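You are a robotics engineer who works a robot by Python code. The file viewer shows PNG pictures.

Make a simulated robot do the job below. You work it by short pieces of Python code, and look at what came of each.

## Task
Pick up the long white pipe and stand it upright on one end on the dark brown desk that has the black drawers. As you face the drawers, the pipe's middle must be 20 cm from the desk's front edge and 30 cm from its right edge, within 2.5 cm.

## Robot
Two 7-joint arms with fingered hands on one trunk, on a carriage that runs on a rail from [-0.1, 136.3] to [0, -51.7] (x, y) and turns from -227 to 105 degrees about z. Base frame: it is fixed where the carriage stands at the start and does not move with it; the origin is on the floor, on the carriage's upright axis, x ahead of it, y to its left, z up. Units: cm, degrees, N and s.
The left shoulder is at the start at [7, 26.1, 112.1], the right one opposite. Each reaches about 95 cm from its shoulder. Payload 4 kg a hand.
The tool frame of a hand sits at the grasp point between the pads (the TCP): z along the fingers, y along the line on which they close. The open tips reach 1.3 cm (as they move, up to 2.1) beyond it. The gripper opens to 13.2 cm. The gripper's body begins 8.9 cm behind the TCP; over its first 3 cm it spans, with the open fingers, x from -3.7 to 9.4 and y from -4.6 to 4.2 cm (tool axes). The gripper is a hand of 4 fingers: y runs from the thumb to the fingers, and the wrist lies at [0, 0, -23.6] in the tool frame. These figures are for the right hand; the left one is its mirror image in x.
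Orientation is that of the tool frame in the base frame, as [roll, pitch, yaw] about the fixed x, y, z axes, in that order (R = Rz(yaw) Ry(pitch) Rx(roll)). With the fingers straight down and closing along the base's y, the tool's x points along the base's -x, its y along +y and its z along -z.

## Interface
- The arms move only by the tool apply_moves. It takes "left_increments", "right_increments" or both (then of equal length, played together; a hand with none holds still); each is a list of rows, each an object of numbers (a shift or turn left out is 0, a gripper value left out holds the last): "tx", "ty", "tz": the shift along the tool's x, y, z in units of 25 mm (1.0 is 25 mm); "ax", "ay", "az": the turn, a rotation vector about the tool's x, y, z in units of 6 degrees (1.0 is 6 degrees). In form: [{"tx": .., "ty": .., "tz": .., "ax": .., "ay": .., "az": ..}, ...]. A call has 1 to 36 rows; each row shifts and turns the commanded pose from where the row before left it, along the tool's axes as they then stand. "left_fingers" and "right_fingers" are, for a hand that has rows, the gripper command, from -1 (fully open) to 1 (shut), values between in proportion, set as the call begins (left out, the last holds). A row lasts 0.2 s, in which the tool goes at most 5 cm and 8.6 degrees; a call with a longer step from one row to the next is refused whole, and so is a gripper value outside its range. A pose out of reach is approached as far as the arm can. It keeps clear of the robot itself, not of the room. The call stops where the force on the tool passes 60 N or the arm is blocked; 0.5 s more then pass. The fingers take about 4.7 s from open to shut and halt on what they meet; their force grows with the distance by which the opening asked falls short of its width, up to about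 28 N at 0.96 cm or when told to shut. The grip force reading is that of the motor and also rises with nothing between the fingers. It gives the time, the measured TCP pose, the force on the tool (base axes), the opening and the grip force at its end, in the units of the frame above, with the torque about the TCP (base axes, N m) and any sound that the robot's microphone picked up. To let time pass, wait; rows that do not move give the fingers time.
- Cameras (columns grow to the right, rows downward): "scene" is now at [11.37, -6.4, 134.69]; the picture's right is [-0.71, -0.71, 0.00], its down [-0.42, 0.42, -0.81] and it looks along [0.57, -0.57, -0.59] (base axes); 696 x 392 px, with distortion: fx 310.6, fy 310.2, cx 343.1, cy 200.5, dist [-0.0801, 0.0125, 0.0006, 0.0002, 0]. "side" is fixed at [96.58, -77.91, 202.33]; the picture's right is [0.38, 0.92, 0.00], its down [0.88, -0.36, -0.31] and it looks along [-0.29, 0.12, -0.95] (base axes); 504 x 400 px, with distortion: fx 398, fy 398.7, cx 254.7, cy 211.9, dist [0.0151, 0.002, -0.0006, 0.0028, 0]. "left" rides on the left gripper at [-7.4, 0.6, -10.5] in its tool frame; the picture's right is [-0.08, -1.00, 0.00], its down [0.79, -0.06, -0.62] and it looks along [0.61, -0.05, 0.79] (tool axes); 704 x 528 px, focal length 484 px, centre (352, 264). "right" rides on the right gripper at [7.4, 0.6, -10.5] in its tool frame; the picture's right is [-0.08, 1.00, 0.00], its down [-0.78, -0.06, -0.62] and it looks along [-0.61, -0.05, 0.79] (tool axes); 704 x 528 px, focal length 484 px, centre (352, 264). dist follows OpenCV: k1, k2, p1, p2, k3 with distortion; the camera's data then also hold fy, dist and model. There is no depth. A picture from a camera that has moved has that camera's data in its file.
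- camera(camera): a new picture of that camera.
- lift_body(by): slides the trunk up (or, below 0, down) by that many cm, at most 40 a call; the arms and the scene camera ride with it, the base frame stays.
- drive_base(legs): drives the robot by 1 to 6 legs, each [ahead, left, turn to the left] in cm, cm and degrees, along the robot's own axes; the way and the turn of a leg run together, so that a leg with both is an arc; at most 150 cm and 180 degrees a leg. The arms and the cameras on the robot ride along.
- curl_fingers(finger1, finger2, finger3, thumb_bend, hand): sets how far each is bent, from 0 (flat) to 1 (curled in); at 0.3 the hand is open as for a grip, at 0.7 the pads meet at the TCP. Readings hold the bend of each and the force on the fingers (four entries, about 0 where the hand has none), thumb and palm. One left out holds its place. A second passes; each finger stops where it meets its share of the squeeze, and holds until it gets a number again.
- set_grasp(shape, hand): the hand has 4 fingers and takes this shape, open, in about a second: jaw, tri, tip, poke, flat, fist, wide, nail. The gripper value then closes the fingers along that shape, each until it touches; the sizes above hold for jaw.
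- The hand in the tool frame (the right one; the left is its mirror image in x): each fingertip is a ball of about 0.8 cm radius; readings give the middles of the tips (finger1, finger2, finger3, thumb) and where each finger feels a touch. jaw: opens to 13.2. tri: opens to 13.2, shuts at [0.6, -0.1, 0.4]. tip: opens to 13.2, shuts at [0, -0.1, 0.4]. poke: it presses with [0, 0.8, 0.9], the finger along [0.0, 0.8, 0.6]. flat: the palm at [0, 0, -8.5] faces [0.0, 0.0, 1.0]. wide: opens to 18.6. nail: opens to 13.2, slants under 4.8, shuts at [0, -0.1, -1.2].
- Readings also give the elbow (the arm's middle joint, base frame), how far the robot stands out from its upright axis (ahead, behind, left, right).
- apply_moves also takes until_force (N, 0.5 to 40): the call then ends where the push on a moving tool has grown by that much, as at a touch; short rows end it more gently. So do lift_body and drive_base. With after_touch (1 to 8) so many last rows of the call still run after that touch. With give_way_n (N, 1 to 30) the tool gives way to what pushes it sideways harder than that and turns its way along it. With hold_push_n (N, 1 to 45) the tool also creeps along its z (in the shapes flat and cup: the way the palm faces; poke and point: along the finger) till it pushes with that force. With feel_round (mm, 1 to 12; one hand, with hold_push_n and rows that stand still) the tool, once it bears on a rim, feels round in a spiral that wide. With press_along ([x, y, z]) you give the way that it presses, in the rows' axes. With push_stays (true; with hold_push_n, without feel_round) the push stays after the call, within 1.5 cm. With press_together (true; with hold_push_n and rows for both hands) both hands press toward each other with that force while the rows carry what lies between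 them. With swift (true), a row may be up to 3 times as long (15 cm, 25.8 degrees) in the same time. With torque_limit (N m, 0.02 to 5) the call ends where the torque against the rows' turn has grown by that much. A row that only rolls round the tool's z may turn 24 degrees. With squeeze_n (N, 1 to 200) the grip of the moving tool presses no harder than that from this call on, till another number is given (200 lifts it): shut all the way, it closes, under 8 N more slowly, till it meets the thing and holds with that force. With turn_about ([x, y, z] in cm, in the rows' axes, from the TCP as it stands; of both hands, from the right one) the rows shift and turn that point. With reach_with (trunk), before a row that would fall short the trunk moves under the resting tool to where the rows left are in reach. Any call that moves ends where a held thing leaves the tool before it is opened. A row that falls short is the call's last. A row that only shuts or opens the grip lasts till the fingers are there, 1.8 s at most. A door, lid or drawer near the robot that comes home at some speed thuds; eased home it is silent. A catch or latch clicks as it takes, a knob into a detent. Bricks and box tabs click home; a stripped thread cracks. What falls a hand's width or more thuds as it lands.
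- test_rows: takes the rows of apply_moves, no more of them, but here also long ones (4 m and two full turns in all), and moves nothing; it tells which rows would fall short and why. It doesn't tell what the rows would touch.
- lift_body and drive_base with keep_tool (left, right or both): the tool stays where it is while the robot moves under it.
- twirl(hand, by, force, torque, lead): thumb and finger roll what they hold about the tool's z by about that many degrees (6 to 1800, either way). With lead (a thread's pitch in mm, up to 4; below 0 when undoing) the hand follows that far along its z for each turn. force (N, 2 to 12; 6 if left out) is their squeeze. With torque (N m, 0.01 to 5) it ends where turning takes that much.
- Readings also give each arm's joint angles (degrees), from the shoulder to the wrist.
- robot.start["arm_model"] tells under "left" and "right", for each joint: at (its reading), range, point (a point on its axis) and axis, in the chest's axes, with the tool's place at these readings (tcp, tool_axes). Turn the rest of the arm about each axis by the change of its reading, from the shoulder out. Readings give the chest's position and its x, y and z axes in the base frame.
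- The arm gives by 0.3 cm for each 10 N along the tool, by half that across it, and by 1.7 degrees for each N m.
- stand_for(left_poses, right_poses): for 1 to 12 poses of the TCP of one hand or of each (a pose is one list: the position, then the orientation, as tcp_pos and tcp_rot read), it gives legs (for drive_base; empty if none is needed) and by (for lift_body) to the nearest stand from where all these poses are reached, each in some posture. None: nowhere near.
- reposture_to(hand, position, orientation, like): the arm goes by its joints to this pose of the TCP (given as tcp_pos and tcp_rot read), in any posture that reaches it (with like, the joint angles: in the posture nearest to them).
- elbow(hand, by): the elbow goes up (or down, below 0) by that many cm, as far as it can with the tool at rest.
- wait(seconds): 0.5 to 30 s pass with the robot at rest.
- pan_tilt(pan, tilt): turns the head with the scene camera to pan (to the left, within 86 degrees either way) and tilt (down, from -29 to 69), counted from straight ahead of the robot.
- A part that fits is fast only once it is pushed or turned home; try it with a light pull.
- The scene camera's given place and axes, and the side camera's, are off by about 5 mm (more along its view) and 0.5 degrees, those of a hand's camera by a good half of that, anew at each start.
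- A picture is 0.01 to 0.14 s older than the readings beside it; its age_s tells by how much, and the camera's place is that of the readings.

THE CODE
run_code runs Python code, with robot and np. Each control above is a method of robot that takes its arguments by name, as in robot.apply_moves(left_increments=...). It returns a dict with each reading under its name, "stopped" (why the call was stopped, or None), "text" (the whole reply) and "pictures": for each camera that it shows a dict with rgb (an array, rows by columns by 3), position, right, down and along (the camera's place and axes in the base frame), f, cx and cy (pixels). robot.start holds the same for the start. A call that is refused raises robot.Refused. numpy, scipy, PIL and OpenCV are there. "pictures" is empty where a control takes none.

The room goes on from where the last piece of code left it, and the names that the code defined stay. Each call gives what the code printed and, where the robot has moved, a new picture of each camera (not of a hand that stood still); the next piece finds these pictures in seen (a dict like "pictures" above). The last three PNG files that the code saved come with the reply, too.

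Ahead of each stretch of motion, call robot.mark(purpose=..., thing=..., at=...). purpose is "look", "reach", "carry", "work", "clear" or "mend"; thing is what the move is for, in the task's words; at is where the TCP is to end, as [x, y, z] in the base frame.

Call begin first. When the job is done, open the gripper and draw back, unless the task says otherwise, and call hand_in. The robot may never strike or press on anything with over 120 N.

Request:
begin()

```text
The code runs in /workdir/runs/start0.
time_s: 0.0
left_tcp_pos: [56.16, -9.29, 110.0]
left_tcp_rot: [-180.0, 0.0, -179.9]
left_contact_force: [0.3, 0.7, 0.2]
left_ft_torque: [0.02, 0.01, -0.02]
left_grip_width: 13.19
left_grasp_force: 0.0
left_shape: jaw
left_bend: [0.3, 0.3, 0.3, 0.3]
left_finger forces: [0.0, 0.0, 0.0, 0.1, 0.0, 0.1]
left_fingertips: [[-2.36, 7.39, 0.46], [0.0, 7.38, 0.48], [2.31, 7.41, 0.49], [-0.07, -7.6, 0.32]]
left_joint angles: [108.1, -6.3, -82.2, 47.9, -80.1, 106.2, -33.0]
left_elbow: [41.77, 18.92, 124.06]
right_tcp_pos: [28.91, -38.77, 91.52]
right_tcp_rot: [-180.0, 0.0, -180.0]
right_contact_force: [-0.3, 0.2, 0.8]
right_ft_torque: [0.01, -0.01, -0.05]
right_grip_width: 13.16
right_grasp_force: 0.0
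right_shape: jaw
right_bend: [0.3, 0.3, 0.3, 0.3]
right_finger forces: [0.1, 0.0, 0.1, 0.1, 0.0, 0.0]
right_fingertips: [[2.28, 7.37, 0.51], [0.02, 7.4, 0.51], [-2.32, 7.4, 0.46], [0.06, -7.51, 0.39]]
right_joint angles: [20.0, 107.3, -23.3, 137.3, -80.5, 76.5, 129.8]
right_elbow: [6.19, -62.03, 122.48]
trunk travel left (down, up): [-59.8, 34.2]
robot x, y, heading: [0.13, -0.27, 0.1]
stands out: [66.8, 21.9, 157.3, 72.7]
chest position: [-0.01, -0.01, 112.04]
chest axes: [[1.0, 0.0, 0.0], [0.0, 1.0, 0.0], [0.0, 0.0, 1.0]]
head pan, tilt: [-45.1, 36.1]
at 0 s; pictures: scene, right, left, side
```

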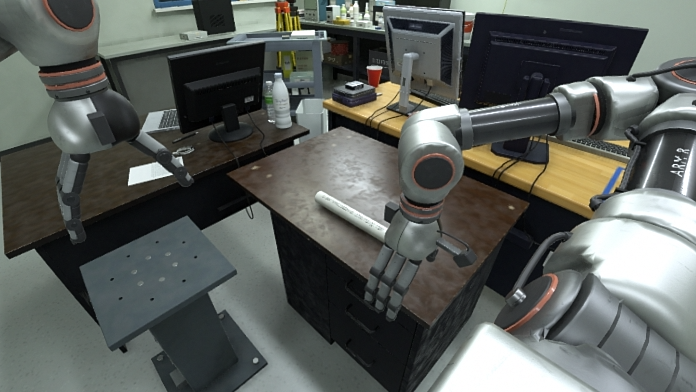

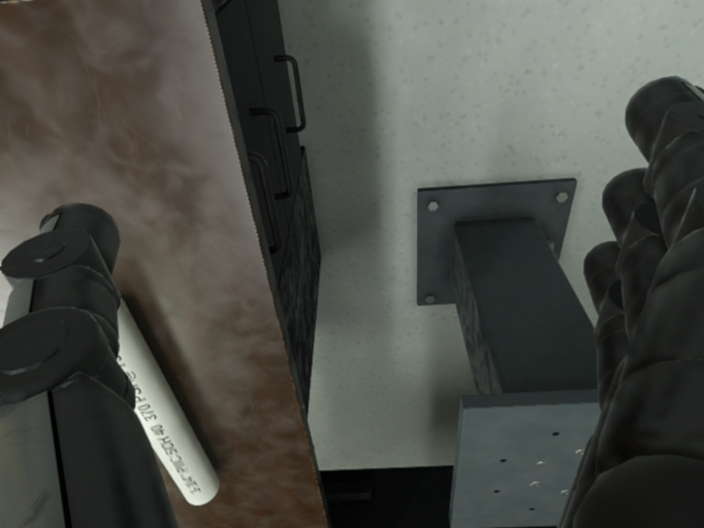

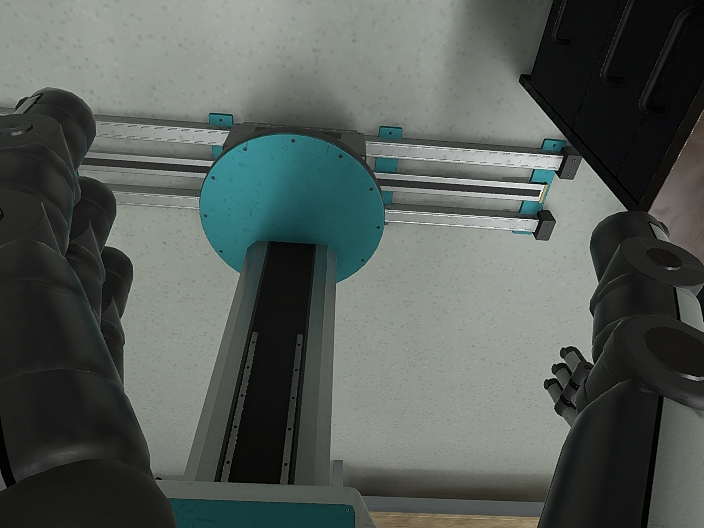

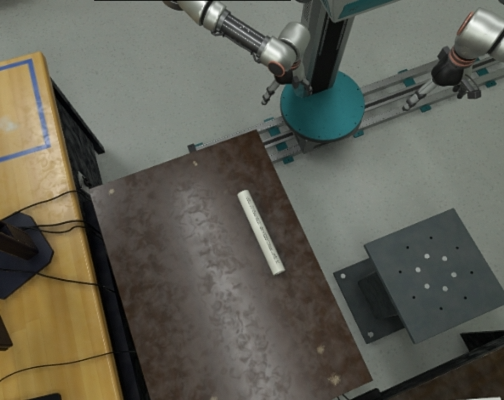

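```python
import cv2, json
from PIL import Image
S=robot.start
print(S.keys())
for k,p in S['pictures'].items():
    print(k,{a:b for a,b in p.items() if a!='rgb'})
print(S['arm_model'])
def save(name,rgb,box=None,sc=2):
    im=Image.fromarray(np.asarray(rgb).astype(np.uint8))
    if box: im=im.crop(box)
    im=im.resize((im.width*sc,im.height*sc),Image.BICUBIC); im.save(name)
save('scene.png',S['pictures']['scene']['rgb'],sc=2)
save('side.png',S['pictures']['side']['rgb'],sc=3)
save('right.png',S['pictures']['right']['rgb'],sc=2)
```

```text
dict_keys(['stopped', 'text', 'time_s', 'left_tcp_pos', 'left_tcp_rot', 'left_contact_force', 'left_ft_torque', 'left_grip_width', 'left_grasp_force', 'left_shape', 'left_bend', 'left_finger forces', 'left_fingertips', 'left_joint angles', 'left_elbow', 'right_tcp_pos', 'right_tcp_rot', 'right_contact_force', 'right_ft_torque', 'right_grip_width', 'right_grasp_force', 'right_shape', 'right_bend', 'right_finger forces', 'right_fingertips', 'right_joint angles', 'right_elbow', 'trunk travel left (down, up)', 'robot x, y, heading', 'stands out', 'chest position', 'chest axes', 'head pan, tilt', 'pictures', 'arm_model'])
scene {'position': array([ 11.37,  -6.4 , 134.69]), 'right': array([-0.7089, -0.7053,  0.    ]), 'down': array([-0.4151,  0.4173, -0.8084]), 'along': array([ 0.5702, -0.5731, -0.5886]), 'f': 310.6, 'cx': 343.1, 'cy': 200.5, 'fy': 310.2, 'dist': array([-0.0801,  0.0125,  0.0006,  0.0002,  0.    ]), 'model': 'radial', 'age_s': 0.069}
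right {'position': array([ 21.61, -38.18, 102.23]), 'right': array([ 7.77e-02,  9.97e-01, -2.00e-04]), 'down': array([ 0.7854, -0.0611,  0.6159]), 'along': array([ 0.6141, -0.048 , -0.7877]), 'f': 483.5, 'cx': 352.0, 'cy': 264.0, 'age_s': 0.091}
left {'position': array([ 63.57,  -8.85, 120.66]), 'right': array([ 0.0778, -0.997 ,  0.0011]), 'down': array([-0.7855, -0.0607,  0.6159]), 'along': array([-0.6139, -0.0488, -0.7878]), 'f': 483.5, 'cx': 352.0, 'cy': 264.0, 'age_s': 0.095}
side {'position': array([ 96.58, -77.91, 202.33]), 'right': array([0.3809, 0.9246, 0.    ]), 'down': array([ 0.878 , -0.3617, -0.3134]), 'along': array([-0.2898,  0.1194, -0.9496]), 'f': 398.0, 'cx': 254.7, 'cy': 211.9, 'fy': 398.7, 'dist': array([ 0.0151,  0.002 , -0.0006,  0.0028,  0.    ]), 'model': 'radial', 'age_s': 0.092}
{'left': {'at': [108.14, -6.27, -82.15, 47.95, -80.09, 106.18, -33.05], 'range': [[-66.0, 170.0], [-23.0, 147.0], [-147.0, 147.0], [2.0, 144.0], [-164.0, 164.0], [-115.0, 115.0], [-172.0, 172.0]], 'point': [[7.0, 18.79, 0.0], [7.0, 26.1, 0.0], [17.56, 24.88, 3.46], [41.74, 18.95, 11.83], [49.79, 12.26, 15.3], [56.16, -9.35, 21.56], [56.16, -9.35, 16.06]], 'axis': [[0.0, -1.0, 0.0], [-0.3113, 0.0, 0.9503], [-0.9446, 0.1092, -0.3095], [0.2943, -0.1357, -0.946], [-0.5248, 0.8043, -0.2786], [0.8375, 0.5465, 0.0001], [-0.0001, 0.0, 1.0]], 'slides': [False, False, False, False, False, False, False], 'tcp': [56.16, -9.35, -2.08], 'tool_axes': [[-1.0, -0.0014, -0.0001], [-0.0014, 1.0, 0.0], [0.0001, 0.0, -1.0]]}, 'right': {'at': [20.0, 107.33, -23.29, 137.32, -80.53, 76.52, 129.76], 'range': [[-66.0, 170.0], [-23.0, 147.0], [-147.0, 147.0], [2.0, 144.0], [-164.0, 164.0], [-115.0, 115.0], [-172.0, 172.0]], 'point': [[7.0, -18.79, 0.0], [7.0, -26.1, 0.0], [5.86, -36.78, 3.13], [6.31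, -62.04, 10.3], [16.29, -57.77, 8.33], [28.94, -38.81, 3.1], [28.94, -38.81, -2.4]], 'axis': [[0.0, -1.0, 0.0], [-0.9397, 0.0, -0.342], [-0.1019, -0.9546, 0.2798], [0.0716, 0.2735, 0.9592], [0.7476, 0.6219, -0.2332], [-0.6395, 0.7688, 0.0], [0.0, 0.0, -1.0]], 'slides': [False, False, False, False, False, False, False], 'tcp': [28.94, -38.81, -20.54], 'tool_axes': [[-1.0, 0.0001, 0.0], [0.0001, 1.0, 0.0], [0.0, 0.0, -1.0]]}}
at 0 s; pictures: scene.png, side.png, right.png
```

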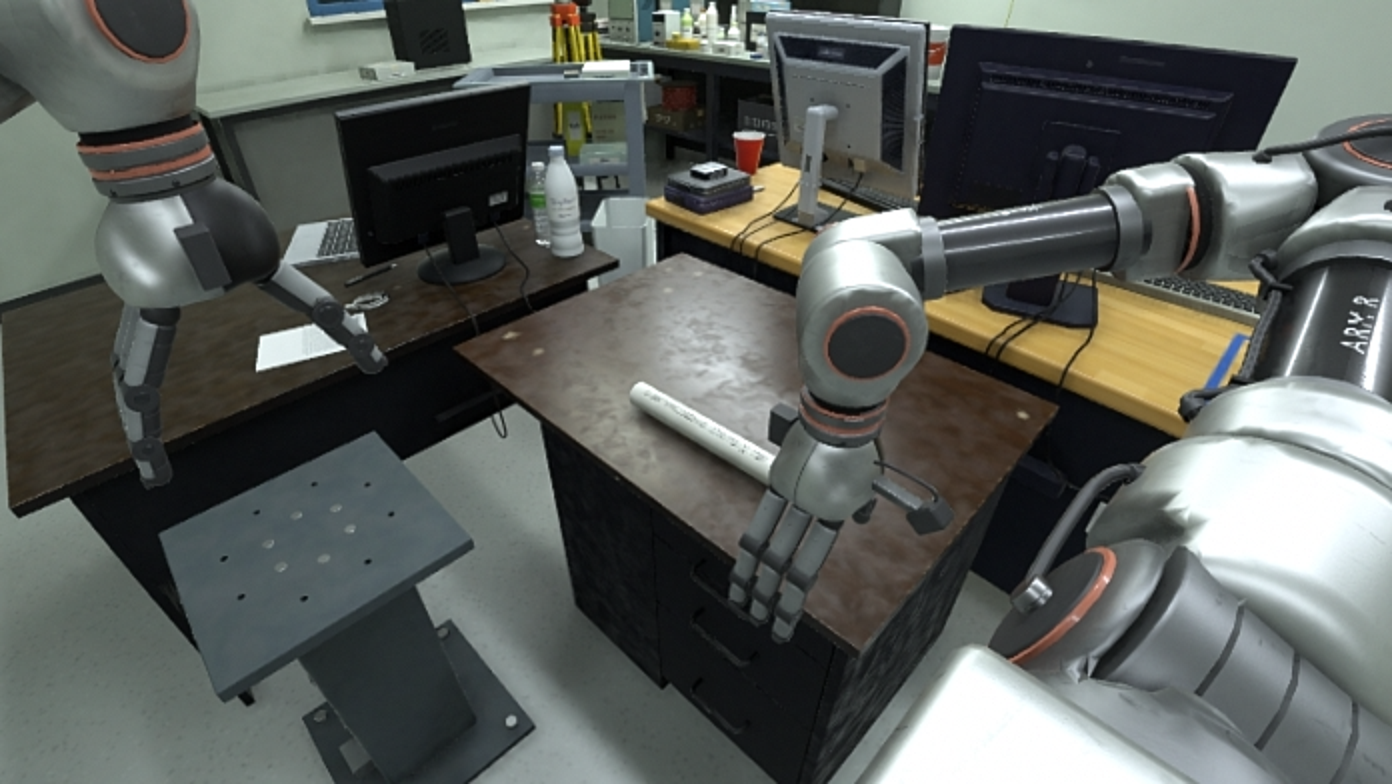

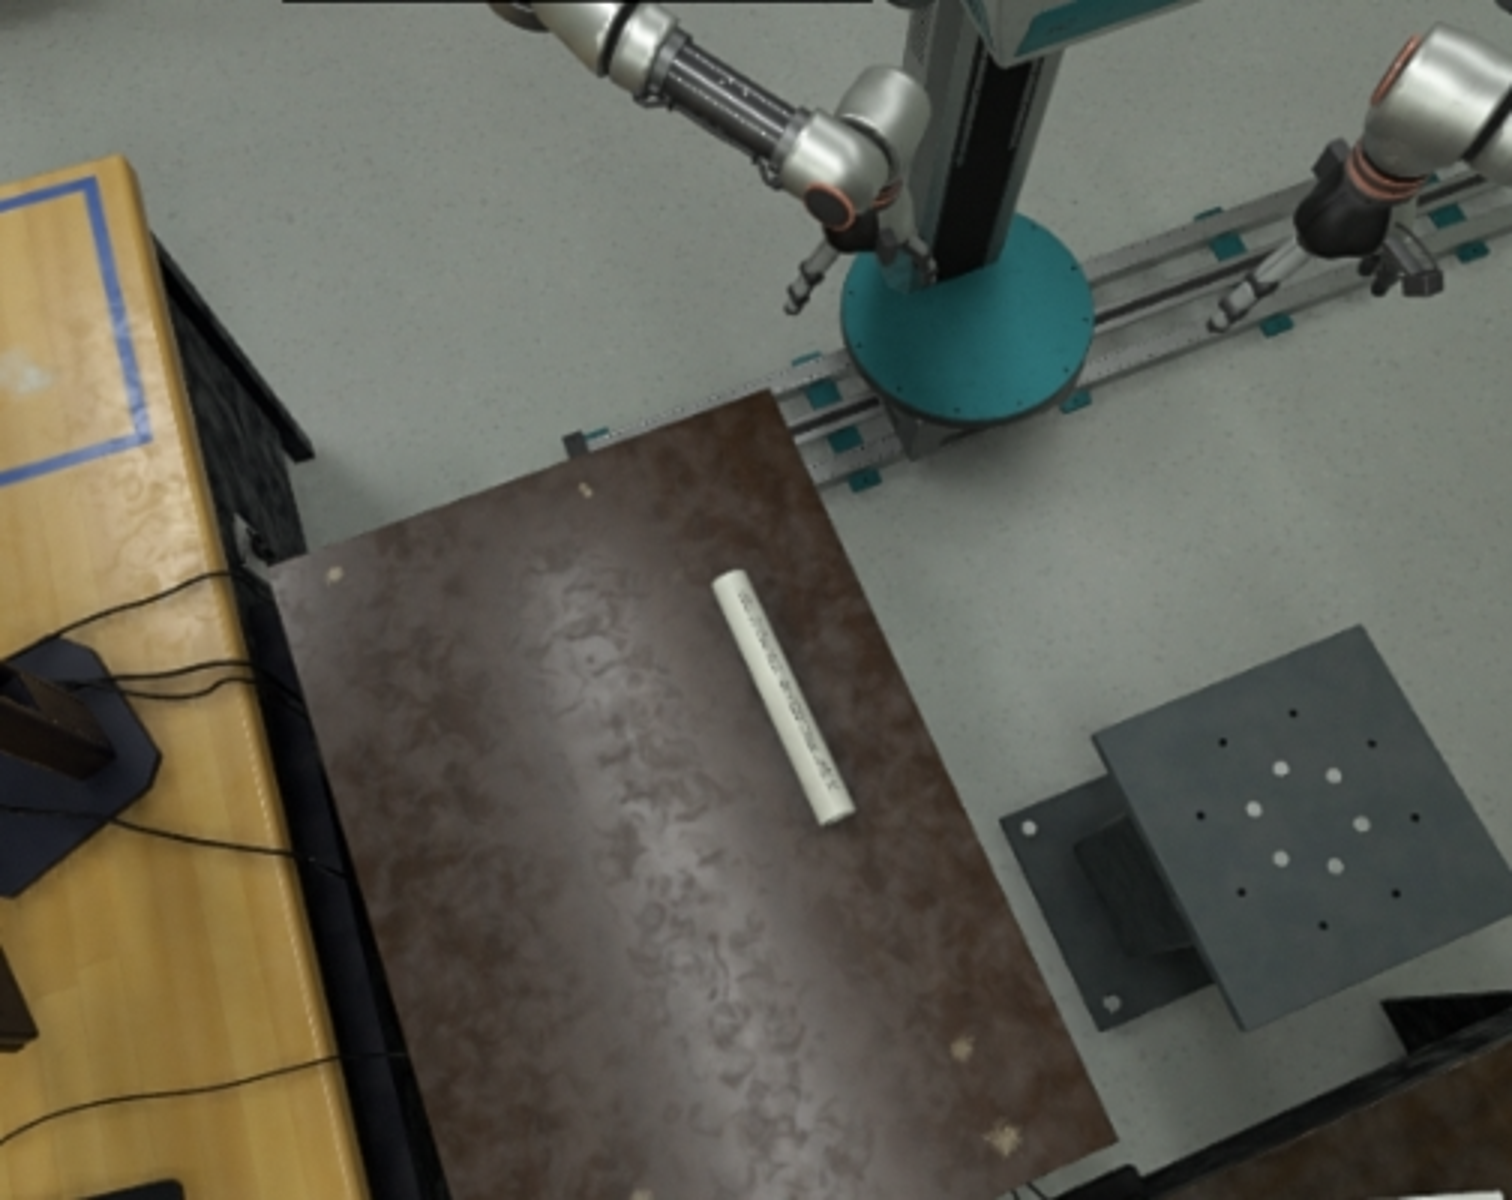

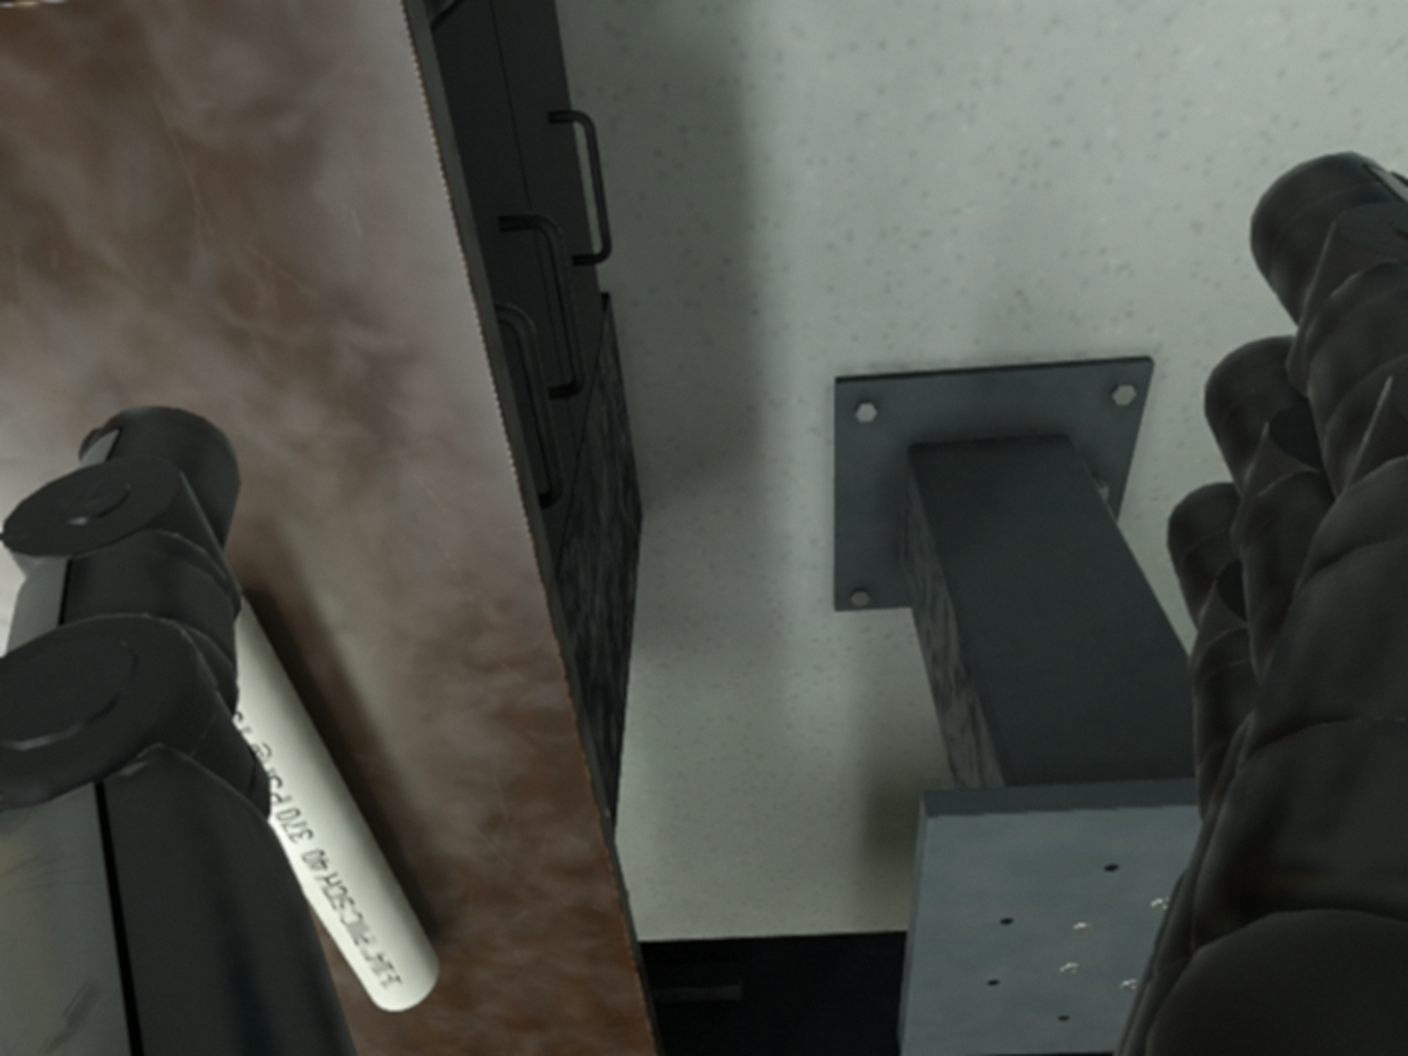

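```python
P=S['pictures']
def ray(p,u,v):
    K=np.array([[p['f'],0,p['cx']],[0,p.get('fy',p['f']),p['cy']],[0,0,1]])
    d=np.array(p.get('dist',np.zeros(5)),float)
    xy=cv2.undistortPointsIter(np.array([[[u,v]]],float),K,d,None,None,(cv2.TERM_CRITERIA_COUNT|cv2.TERM_CRITERIA_EPS,100,1e-9))[0,0]
    r=xy[0]*np.array(p['right'])+xy[1]*np.array(p['down'])+np.array(p['along'])
    return np.array(p['position'],float),r/np.linalg.norm(r)
def proj(p,X):
    X=np.atleast_2d(np.array(X,float))-np.array(p['position'])
    c=np.stack([X@np.array(p['right']),X@np.array(p['down']),X@np.array(p['along'])],1)
    K=np.array([[p['f'],0,p['cx']],[0,p.get('fy',p['f']),p['cy']],[0,0,1]])
    d=np.array(p.get('dist',np.zeros(5)),float)
    return cv2.projectPoints(c,np.zeros(3),np.zeros(3),K,d)[0][:,0]
def tri(*rs):
    A=np.zeros((3,3));b=np.zeros(3)
    for o,r in rs:
        M=np.eye(3)-np.outer(r,r);A+=M;b+=M@o
    X=np.linalg.solve(A,b)
    return X.round(2),[round(float(np.linalg.norm(np.cross(X-o,r))),2) for o,r in rs]
def onz(p,u,v,z):
    o,r=ray(p,u,v);return o+r*(z-o[2])/r[2]
sc=lambda u,v:ray(P['scene'],u/2-.5,v/2-.5)
sd=lambda u,v:ray(P['side'],u/3-.5,v/3-.5)
print('FR',tri(sc(860,652),sd(770,389)))
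print('FL',tri(sc(455,347),sd(1117,1139)))
print('BR',tri(sc(1057,406),sd(268,567)))
print('spot',tri(sc(1022,414),sd(335,574)))
print('spot',tri(sc(538,351),sd(962,1048)))
print('spot',tri(sc(510,335),sd(1003,1138)))
print('pipe far',tri(sc(637,393),sd(838,817)))
save('a.png',P['scene']['rgb'],(300,170,460,350),6)
save('b.png',P['side']['rgb'],(200,110,330,290),6)
save('c.png',P['left']['rgb'],sc=2)
```

```text
FR (array([ 25.7 , -48.53,  69.74]), [0.42, 0.42])
FL (array([119.47, -48.88,  70.97]), [0.05, 0.05])
BR (array([  25.86, -112.58,   71.46]), [0.44, 0.44])
spot (array([  29.6 , -105.59,   71.43]), [0.53, 0.53])
spot (array([105.71, -59.65,  71.2 ]), [0.06, 0.06])
spot (array([115.14, -59.35,  71.15]), [0.26, 0.26])
pipe far (array([ 79.09, -62.21,  73.03]), [0.0, 0.0])
at 0 s; pictures: a.png, b.png, c.png
```

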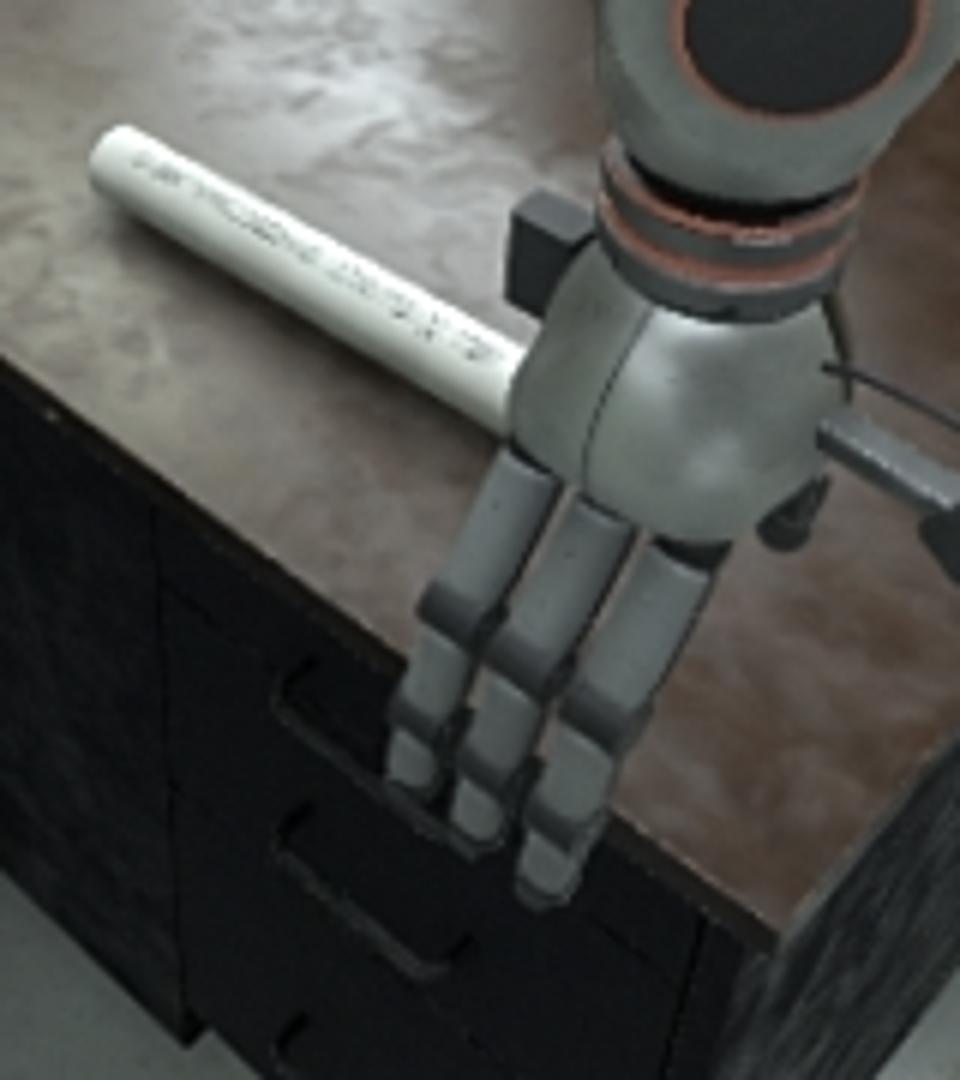

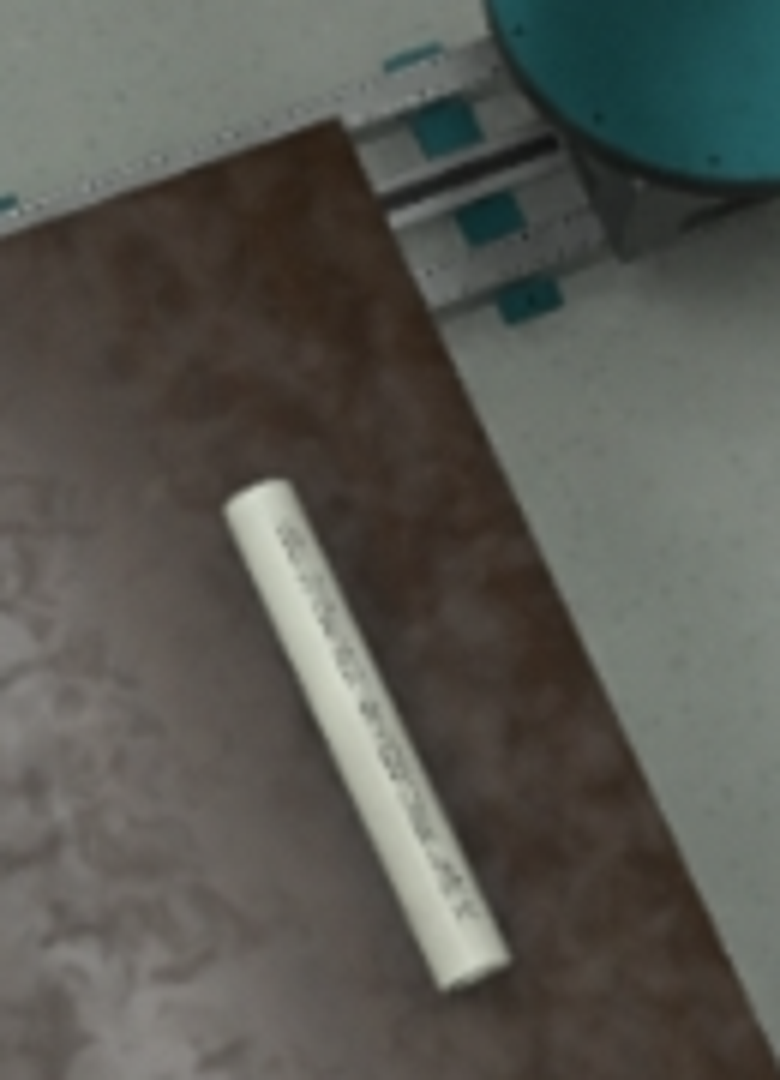

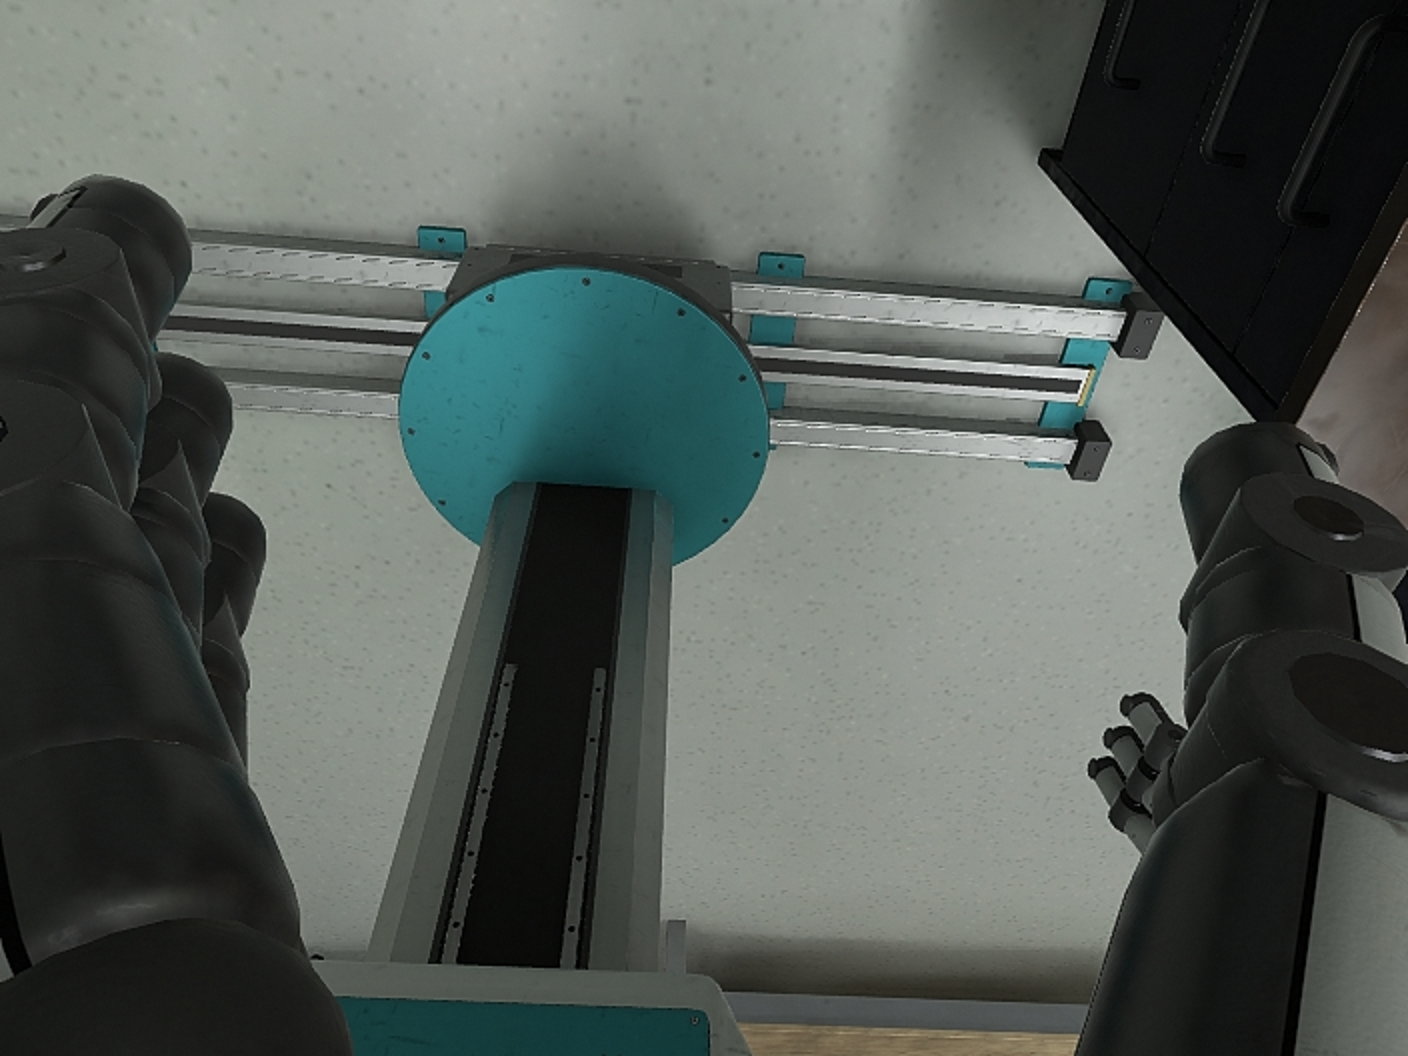

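```python
def sdz(u,v,z): return onz(P['side'],200+u/6-.5,110+v/6-.5,z)
for n,(u,v) in dict(nl=(224,508),nr=(291,481),fl=(443,992),fr=(511,960)).items(): print(n,sdz(u,v,73.1).round(2))
print('corner',sdz(339,118,71).round(2), onz(P['scene'],300+780/6-.5,170+936/6-.5,71).round(2))
print(tri(ray(P['side'],200+339/6-.5,110+118/6-.5),ray(P['scene'],300+780/6-.5,170+936/6-.5)))
for u,v in [(400,0),(520,490),(655,1050),(10,5),(55,1)]: print('rightcam edge',onz(P['right'],u/2-.5,v/2-.5,71).round(2))
for u,v in [(1296,422),(1406,215)]: print('leftcam edge',onz(P['left'],u/2-.5,v/2-.5,71).round(2))
for u,v in [(243,595),(437,960),(372,1000),(272,825)]: print('rightcam pipe',onz(P['right'],u/2-.5,v/2-.5,73.1).round(2))
im=(np.clip((P['scene']['rgb']/255.)**0.45,0,1)*255)
save('a.png',im,(0,100,420,392),3)
```

```text
nl [ 48.8  -64.93  73.1 ]
nr [ 48.72 -60.72  73.1 ]
fl [ 79.32 -64.26  73.1 ]
fr [ 79.12 -60.16  73.1 ]
corner [ 26.72 -48.62  71.  ] [ 25.14 -48.04  71.  ]
(array([ 25.69, -48.56,  69.71]), [0.4, 0.4])
rightcam edge [ 26.05 -47.32  71.  ]
rightcam edge [ 43.43 -47.26  71.  ]
rightcam edge [ 92.4  -47.26  71.  ]
rightcam edge [ 25.3  -58.55  71.  ]
rightcam edge [ 25.31 -57.21  71.  ]
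leftcam edge [ 35.73 -46.67  71.  ]
leftcam edge [ 48.35 -46.68  71.  ]
rightcam pipe [ 46.25 -58.83  73.1 ]
rightcam pipe [ 75.12 -58.14  73.1 ]
rightcam pipe [ 79.55 -63.33  73.1 ]
rightcam pipe [ 61.47 -63.13  73.1 ]
at 0 s; pictures: a.png
```

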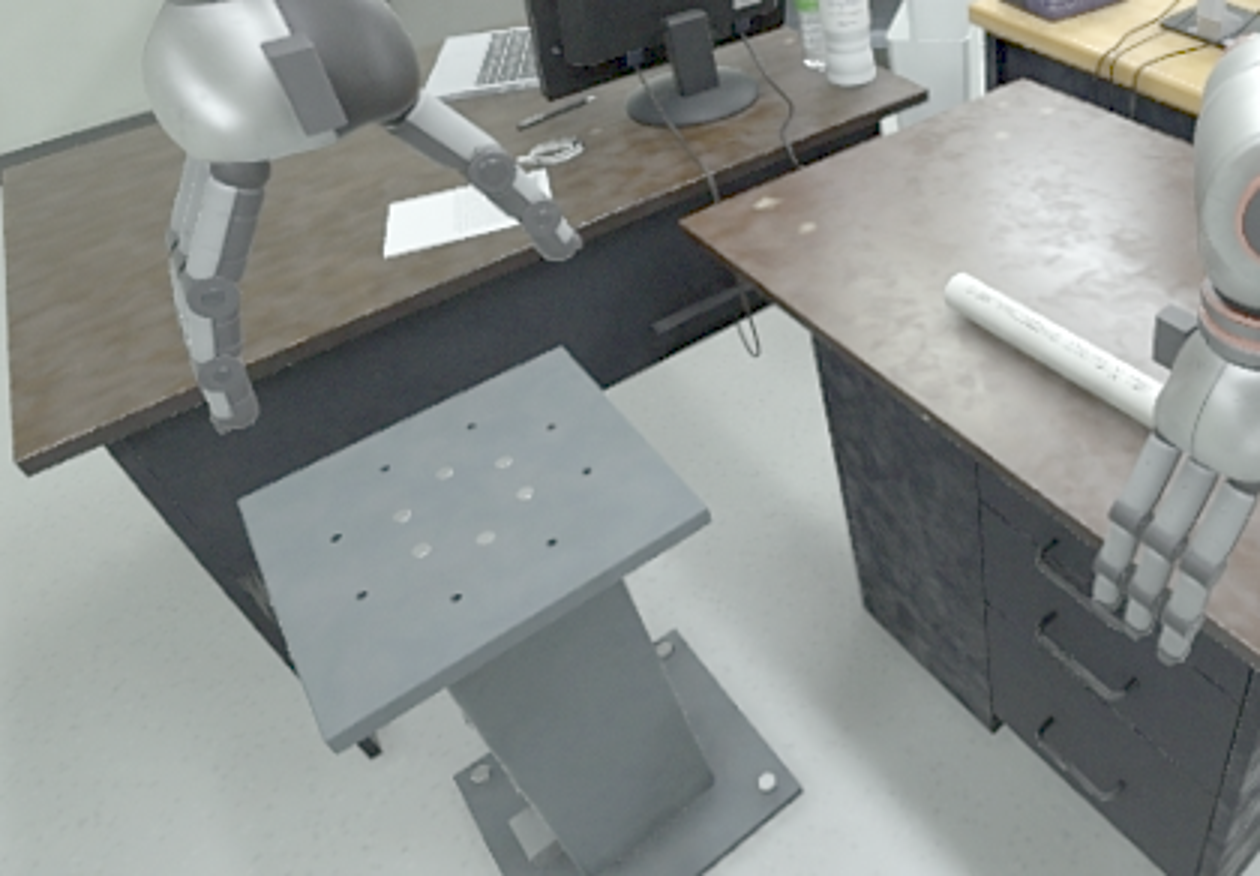

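```python
from scipy.spatial.transform import Rotation as Rot, Slerp
from scipy.optimize import least_squares
AM=S['arm_model']['right']
q0=np.array(AM['at']);rng=np.array(AM['range']);pts=np.array(AM['point']);axs=np.array(AM['axis'])
def fk(q):
    R=np.eye(3);t=np.zeros(3);J=[]
    for i in range(7):
        J.append(R@pts[i]+t)
        Ri=Rot.from_rotvec(axs[i]/np.linalg.norm(axs[i])*np.radians(q[i]-q0[i])).as_matrix()
        t=t+R@(pts[i]-Ri@pts[i]);R=R@Ri
    return R@np.array(AM['tcp'])+t,R@np.array(AM['tool_axes']).T,np.array(J)
def ik(p,R,qs,ch):
    def f(q):
        a,b,_=fk(q)
        return np.r_[a+ch-p,30*Rot.from_matrix(b@R.T).as_rotvec(),0.003*(q-qs),0.0005*(q-rng.mean(1))]
    s=least_squares(f,np.clip(qs,rng[:,0]+.1,rng[:,1]-.1),bounds=(rng[:,0],rng[:,1]))
    return s.x,np.linalg.norm(s.fun[:6])
def Rm(e): return Rot.from_euler('xyz',e,degrees=True).as_matrix()
def Rax(a,d): return Rot.from_rotvec(np.array(a,float)*np.radians(d)).as_matrix()
def follow(q,p0,R0,p1,R1,ch,n=10):
    sl=Slerp([0,1],Rot.from_matrix([R0,R1]));em=0
    for s in np.linspace(0,1,n+1)[1:]:
        q,e=ik(p0+(p1-p0)*s,sl(s).as_matrix(),q,ch);em=max(em,e)
    return q,em
Rd=Rm([180,0,180])
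pg=np.array([64.5,-61.5,72.5]);pp=np.array([55.5,-68,86.5])
for by in (-15,-25,-35):
  ch=np.array([0,by,112.04]);ps=np.array(S['right_tcp_pos'])+[0,by,0]
  for nm,Rg in (('A',Rd),('B',Rax([0,0,1],179)@Rd)):
    qg,e=follow(q0,ps,Rd,pg,Rg,ch);print(by,nm,'grasp',qg.round(),round(e,2),(fk(qg)[2][3]+ch).round())
    for yaw in (0,-30,-60):
        Rp=Rax([0,0,1],yaw)@Rax([0,1,0],-90)@Rg
        q,e=follow(qg,pg+[0,0,10],Rg,pp,Rp,ch);print('    place',yaw,q.round(),round(e,2),(fk(q)[2][3]+ch).round())
eul=lambda R:list(Rot.from_matrix(R).as_euler('xyz',degrees=True))
print(robot.stand_for(right_poses=[list(pg)+eul(Rd),list(pp)+eul(Rax([0,1,0],-89.9)@Rd)]))
```

```text
-15 A grasp [  54.   44.  -43.   54. -122.   91.   90.] 0.0 [ 31. -65.  97.]
    place 0 [ 140.  124. -147.  114. -164.    3.  136.] 3.43 [ -3. -73.  96.]
    place -30 [  -2.   -4.   40.  116. -154.   24.   65.] 0.53 [  8. -41.  75.]
    place -60 [  67.   70.  -69.  119. -164.  105.  172.] 15.18 [ 22. -75. 107.]
-15 B grasp [  58.   46.  -52.   54. -116.   88.  -88.] 0.0 [ 32. -66.  99.]
    place 0 [ 140.  124. -147.  114. -164.    3.  -43.] 3.43 [ -3. -73.  96.]
    place -30 [  -4.   -2.   39.  116. -158.   24. -108.] 0.53 [  7. -42.  75.]
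    place -60 [  99.   43. -140.  108. -163.  115.   51.] 0.01 [ 35. -65. 114.]
-25 A grasp [-66. 147.  14.  79. -39.  37.  97.] 4.74 [ 37. -71. 122.]
    place 0 [ -22.   39.   18.  120. -164.   14.  117.] 4.81 [ -1. -75.  85.]
    place -30 [ -66.   93.   59.  137. -164.   70.  172.] 15.52 [ 12. -88. 112.]
    place -60 [ -66.  104.   60.  134. -164.  100.  172.] 21.62 [ 19. -87. 115.]
-25 B grasp [-66. 147.  14.  79. -39.  37. -82.] 4.74 [ 37. -71. 122.]
    place 0 [ -22.   39.   18.  120. -164.   14.  -62.] 4.81 [ -1. -75.  85.]
    place -30 [ -66.  147.   25.  128. -164.  105.   60.] 5.28 [ 37. -70. 122.]
    place -60 [ -66.  147.   32.  118. -143.  109.   58.] 7.7 [ 37. -70. 123.]
-35 A grasp [-66. 147.  25.  85. -53.  38. 114.] 7.71 [ 37. -80. 122.]
    place 0 [ -66.   95.   57.  137. -164.   46.  171.] 13.76 [ 13. -98. 113.]
    place -30 [ -66.  102.   60.  142. -164.   78.  172.] 18.95 [ 17. -97. 115.]
    place -60 [ -66.  119.   63.  134. -158.  108.  172.] 25.89 [ 26. -92. 119.]
-35 B grasp [-66. 147.  25.  85. -53.  38. -65.] 7.71 [ 37. -80. 122.]
    place 0 [ -66.   95.   57.  137. -164.   46.   -8.] 13.76 [ 13. -98. 113.]
    place -30 [ -66.  147.   34.  133. -164.  106.   52.] 7.85 [ 37. -80. 123.]
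    place -60 [ -66.  147.   43.  122. -140.  113.   53.] 12.73 [ 38. -80. 123.]
{'stopped': None, 'text': 'legs: [[0.01, -15.01, 0.0], [0.0, 0.0, 15.0]]\nby: 0.0', 'legs': [[0.01, -15.01, 0.0], [0.0, 0.0, 15.0]], 'by': 0.0, 'pictures': {}}
at 0 s; pictures: scene, side
```

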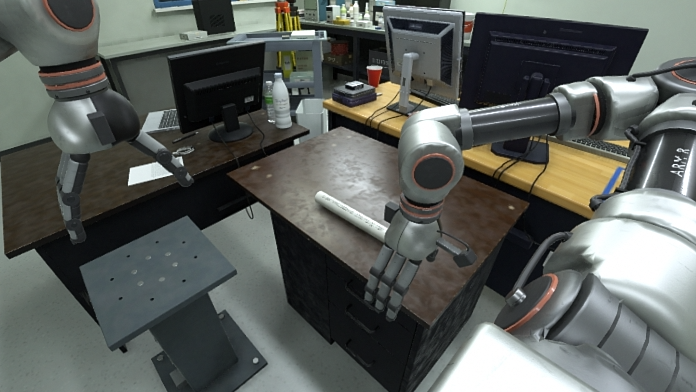

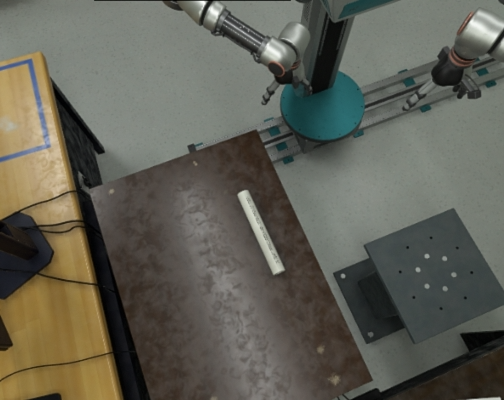

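```python
def chest(y,h,z=112.04): return np.array([0,y,z]),Rax([0,0,1],h)
def ik_sw(p,R,qs,C,sw):
    c,Rc=C;p=Rc.T@(p-c);R=Rc.T@R
    w=p-23.6*R[:,2];s=pts[1];u=(w-s)/np.linalg.norm(w-s)
    dn=np.array([0,0,-1.])-u*(-u[2]);dn/=np.linalg.norm(dn);out=np.cross(dn,u)
    e=dn*np.cos(np.radians(sw))+out*np.sin(np.radians(sw))
    def f(q):
        a,b,J=fk(q);v=J[3]-s;v=v-u*(v@u);v/=np.linalg.norm(v)
        return np.r_[a-p,30*Rot.from_matrix(b@R.T).as_rotvec(),10*(v-e)]
    r=least_squares(f,qs,method='lm');q=(r.x+180)%360-180
    return q,np.linalg.norm(r.fun),Rc@fk(q)[2][3]+c
for C,nm in ((chest(-20,0),'y-20 h0'),(chest(-15,15),'y-15 h15'),(chest(-20,0,100),'y-20 z100')):
    print(nm)
    for sw in (40,70,100):
        q,e,el=ik_sw(pg,Rd,np.array([54,44,-43,54,-122,91,90.]),C,sw);print(' grasp sw',sw,q.round(),round(e,1),el.round())
        for yaw in (30,0,-30,-60,-90):
            Rp=Rax([0,0,1],yaw)@Rax([0,1,0],-90)@Rd
            q2,e,el=ik_sw(pp,Rp,q,C,sw)
            if q2[5]<0: q2[5]*=-1;q2[4]=(q2[4])%360-180;q2[6]=q2[6]%360-180
            print('     place yaw',yaw,q2.round(),round(e,1),el.round())
```

```text
y-20 h0
 grasp sw 40 [  43.   30.  -13.   63. -148.  104.   86.] 0.0 [ 32. -64.  91.]
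     place yaw 30 [-10.  33.  22.  89. -57.  49.   2.] 0.0 [  4. -68.  82.]
     place yaw 0 [-18.  27.  21. 107. -90.  12.  32.] 0.0 [ -0. -64.  80.]
     place yaw -30 [-13.  30.   9. 130. 149.  49. 145.] 0.0 [  3. -65.  80.]
     place yaw -60 [  8.  31. -18. 122. 124.  93. 154.] 0.0 [ 14. -64.  80.]
     place yaw -90 [ 27.  25. -29. 101. 113. 121. 155.] 0.0 [ 25. -60.  83.]
 grasp sw 70 [  57.   43.  -51.   59. -118.   90.   98.] 0.0 [ 32. -70.  98.]
     place yaw 30 [-23.  52.  24. 108. -46.  30.  14.] 0.0 [  1. -76.  91.]
     place yaw 0 [-27.  49.  21. 119. 178.  12. 144.] 0.0 [ -1. -75.  90.]
     place yaw -30 [ -7.  54. -12. 131. 144.  69. 170.] 0.0 [  7. -76.  90.]
     place yaw -60 [ 28.  49. -47. 120. 140. 113. 171.] 0.0 [ 21. -73.  90.]
     place yaw -90 [ 45.  38. -57.  97. 140. 137. 172.] 0.0 [ 30. -67.  91.]
 grasp sw 100 [ 79.  46. -99.  58. -87.  72. 101.] 0.0 [ 34. -71. 106.]
     place yaw 30 [ 152.  107. -169.   97.   11.   30.  -32.] 0.0 [  5. -82. 102.]
     place yaw 0 [ 156.  106.  166.  107.  102.   38. -124.] 0.0 [  5. -82. 101.]
     place yaw -30 [  36.   72.  -67.  130.  149.   88. -168.] 0.0 [ 16. -81. 101.]
     place yaw -60 [  65.   54.  -93.  116.  166.  124. -164.] 0.0 [ 29. -74. 102.]
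     place yaw -90 [  70.   39.  -92.   89. -177.  139. -157.] 0.0 [ 36. -67. 102.]
y-15 h15
 grasp sw 40 [  20.   44.   16.   73. -146.  108.   81.] 0.0 [ 32. -61.  89.]
     place yaw 30 [-24.  29.  52.  84. -54.  63.   0.] 0.0 [  8. -61.  82.]
     place yaw 0 [-28.  16.  49. 105. -69.  25.  11.] 0.0 [  2. -54.  80.]
     place yaw -30 [-29.  15.  46. 129. 169.  31. 130.] 0.0 [  2. -54.  80.]
     place yaw -60 [-17.  27.  19. 130. 129.  81. 153.] 0.0 [ 12. -58.  80.]
     place yaw -90 [  4.  33.   2. 113. 115. 114. 153.] 0.0 [ 24. -57.  81.]
 grasp sw 70 [  24.   62.  -15.   69. -118.   91.   94.] 0.0 [ 32. -67.  97.]
     place yaw 30 [-44.  41.  37.  90. -18.  46. -22.] 0.0 [  4. -68.  91.]
     place yaw 0 [-52.  35.  49. 119. 160.   0. 166.] 1.6 [ -2. -67.  93.]
     place yaw -30 [-44.  37.  35. 133. 147.  50. 168.] 0.0 [  3. -66.  90.]
     place yaw -60 [-20.  52.   6. 129. 140. 102. 171.] 0.0 [ 17. -68.  90.]
     place yaw -90 [ 12.  54. -20. 110. 139. 133. 170.] 0.0 [ 29. -65.  91.]
 grasp sw 100 [ 64.  75. -82.  68. -90.  71.  98.] 0.0 [ 34. -69. 107.]
     place yaw 30 [ 116.  125. -128.   93.    1.   42.  -22.] 0.0 [  6. -73. 102.]
     place yaw 0 [ 113.  130. -139.  105.   70.   25.  -93.] 0.0 [  2. -72. 101.]
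     place yaw -30 [ 121.  119. -150.  134.  143.   71. -168.] 0.0 [ 10. -74. 101.]
     place yaw -60 [-180.  104.  152.  126.  158.  117. -166.] 0.0 [ 25. -72. 101.]
     place yaw -90 [  50.   67.  -71.  103.  178.  138. -158.] 0.0 [ 35. -67. 102.]
y-20 z100
 grasp sw 40 [  53.   33.  -15.   69. -144.  117.   90.] 0.0 [ 34. -66.  83.]
     place yaw 30 [ -8.  41.  29.  99. -65.  48.  24.] 0.0 [  6. -72.  73.]
     place yaw 0 [ -13.   34.   34.  121. -123.   32.   77.] 0.0 [  3. -68.  70.]
     place yaw -30 [ -4.  35.  16. 139. 168.  63. 131.] 0.0 [  8. -68.  70.]
     place yaw -60 [ 17.  33. -13. 133. 132. 100. 137.] 0.0 [ 19. -66.  71.]
     place yaw -90 [ 35.  27. -28. 111. 109. 123. 136.] 0.0 [ 29. -62.  74.]
 grasp sw 70 [  68.   47.  -55.   65. -112.  100.  101.] 0.0 [ 33. -71.  91.]
     place yaw 30 [-29.  59.  36. 120. -59.  25.  40.] 0.0 [  1. -79.  84.]
     place yaw 0 [ 151.  123. -146.  126. -155.   22.  129.] 0.0 [  0. -78.  82.]
     place yaw -30 [ -0.  61.  -1. 140. 164.  77. 159.] 0.0 [ 10. -79.  82.]
     place yaw -60 [ 38.  53. -42. 130. 148. 119. 158.] 0.0 [ 24. -75.  83.]
     place yaw -90 [ 54.  42. -55. 109. 136. 142. 153.] 0.0 [ 32. -69.  84.]
 grasp sw 100 [  94.   49. -105.   64.  -82.   81.  104.] 0.0 [ 34. -72. 101.]
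     place yaw 30 [ 111.  101. -119.  108.   10.   23.  -18.] 0.0 [  3. -83.  97.]
     place yaw 0 [ 110.  101. -121.  135.  160.   36. -170.] 0.0 [  3. -83.  97.]
     place yaw -30 [  66.   80.  -79.  139.  168.   89. -175.] 0.0 [ 16. -82.  97.]
     place yaw -60 [  83.   58.  -94.  125.  176.  127. -172.] 0.0 [ 29. -76.  97.]
     place yaw -90 [  84.   44.  -93.  100. -176.  145. -169.] 0.0 [ 36. -70.  97.]
at 0 s; pictures: none, as the robot has not moved
```

```python
robot.mark(purpose="reach",thing="long white pipe",at=[65.5,-61.5,72.7])
r=robot.drive_base(legs=[[0,-22,0]])
print(r['text'])
R1=r;P1=dict(r['pictures']);print(P1.keys())
```

```text
time_s: 2.1
left_tcp_pos: [56.08, -31.41, 109.95]
left_tcp_rot: [179.9, 0.0, -180.0]
left_contact_force: [-0.7, 1.9, 0.0]
left_ft_torque: [0.02, 0.03, 0.01]
left_grip_width: 13.19
left_grasp_force: 0.1
left_shape: jaw
left_bend: [0.3, 0.3, 0.3, 0.3]
left_finger forces: [0.0, 0.1, 0.0, 0.0, 0.1, 0.0]
left_fingertips: [[-2.36, 7.39, 0.46], [0.0, 7.38, 0.48], [2.31, 7.41, 0.49], [-0.07, -7.6, 0.32]]
left_joint angles: [108.1, -6.3, -82.2, 48.0, -80.1, 106.2, -33.0]
left_elbow: [41.83, -2.79, 124.25]
right_tcp_pos: [28.82, -60.86, 91.48]
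right_tcp_rot: [179.9, 0.0, 179.9]
right_contact_force: [0.3, 0.4, 0.1]
right_ft_torque: [0.03, 0.02, 0.0]
right_grip_width: 13.16
right_grasp_force: 0.1
right_shape: jaw
right_bend: [0.3, 0.3, 0.3, 0.3]
right_finger forces: [0.1, 0.0, 0.0, 0.0, 0.0, 0.0]
right_fingertips: [[2.28, 7.37, 0.51], [0.02, 7.4, 0.51], [-2.32, 7.4, 0.46], [0.06, -7.51, 0.39]]
right_joint angles: [20.0, 107.3, -23.3, 137.3, -80.5, 76.5, 129.8]
right_elbow: [6.16, -84.06, 122.5]
trunk travel left (down, up): [-59.8, 34.2]
robot x, y, heading: [-0.04, -22.16, -0.0]
stands out: [66.7, 21.9, 179.3, 70.2]
chest position: [0.02, -21.99, 112.16]
chest axes: [[1.0, -0.0017, 0.0], [0.0017, 1.0, 0.001], [0.0, -0.001, 1.0]]
head pan, tilt: [-45.2, 36.1]
dict_keys([])
at 2 s; pictures: scene, right, left, side
```

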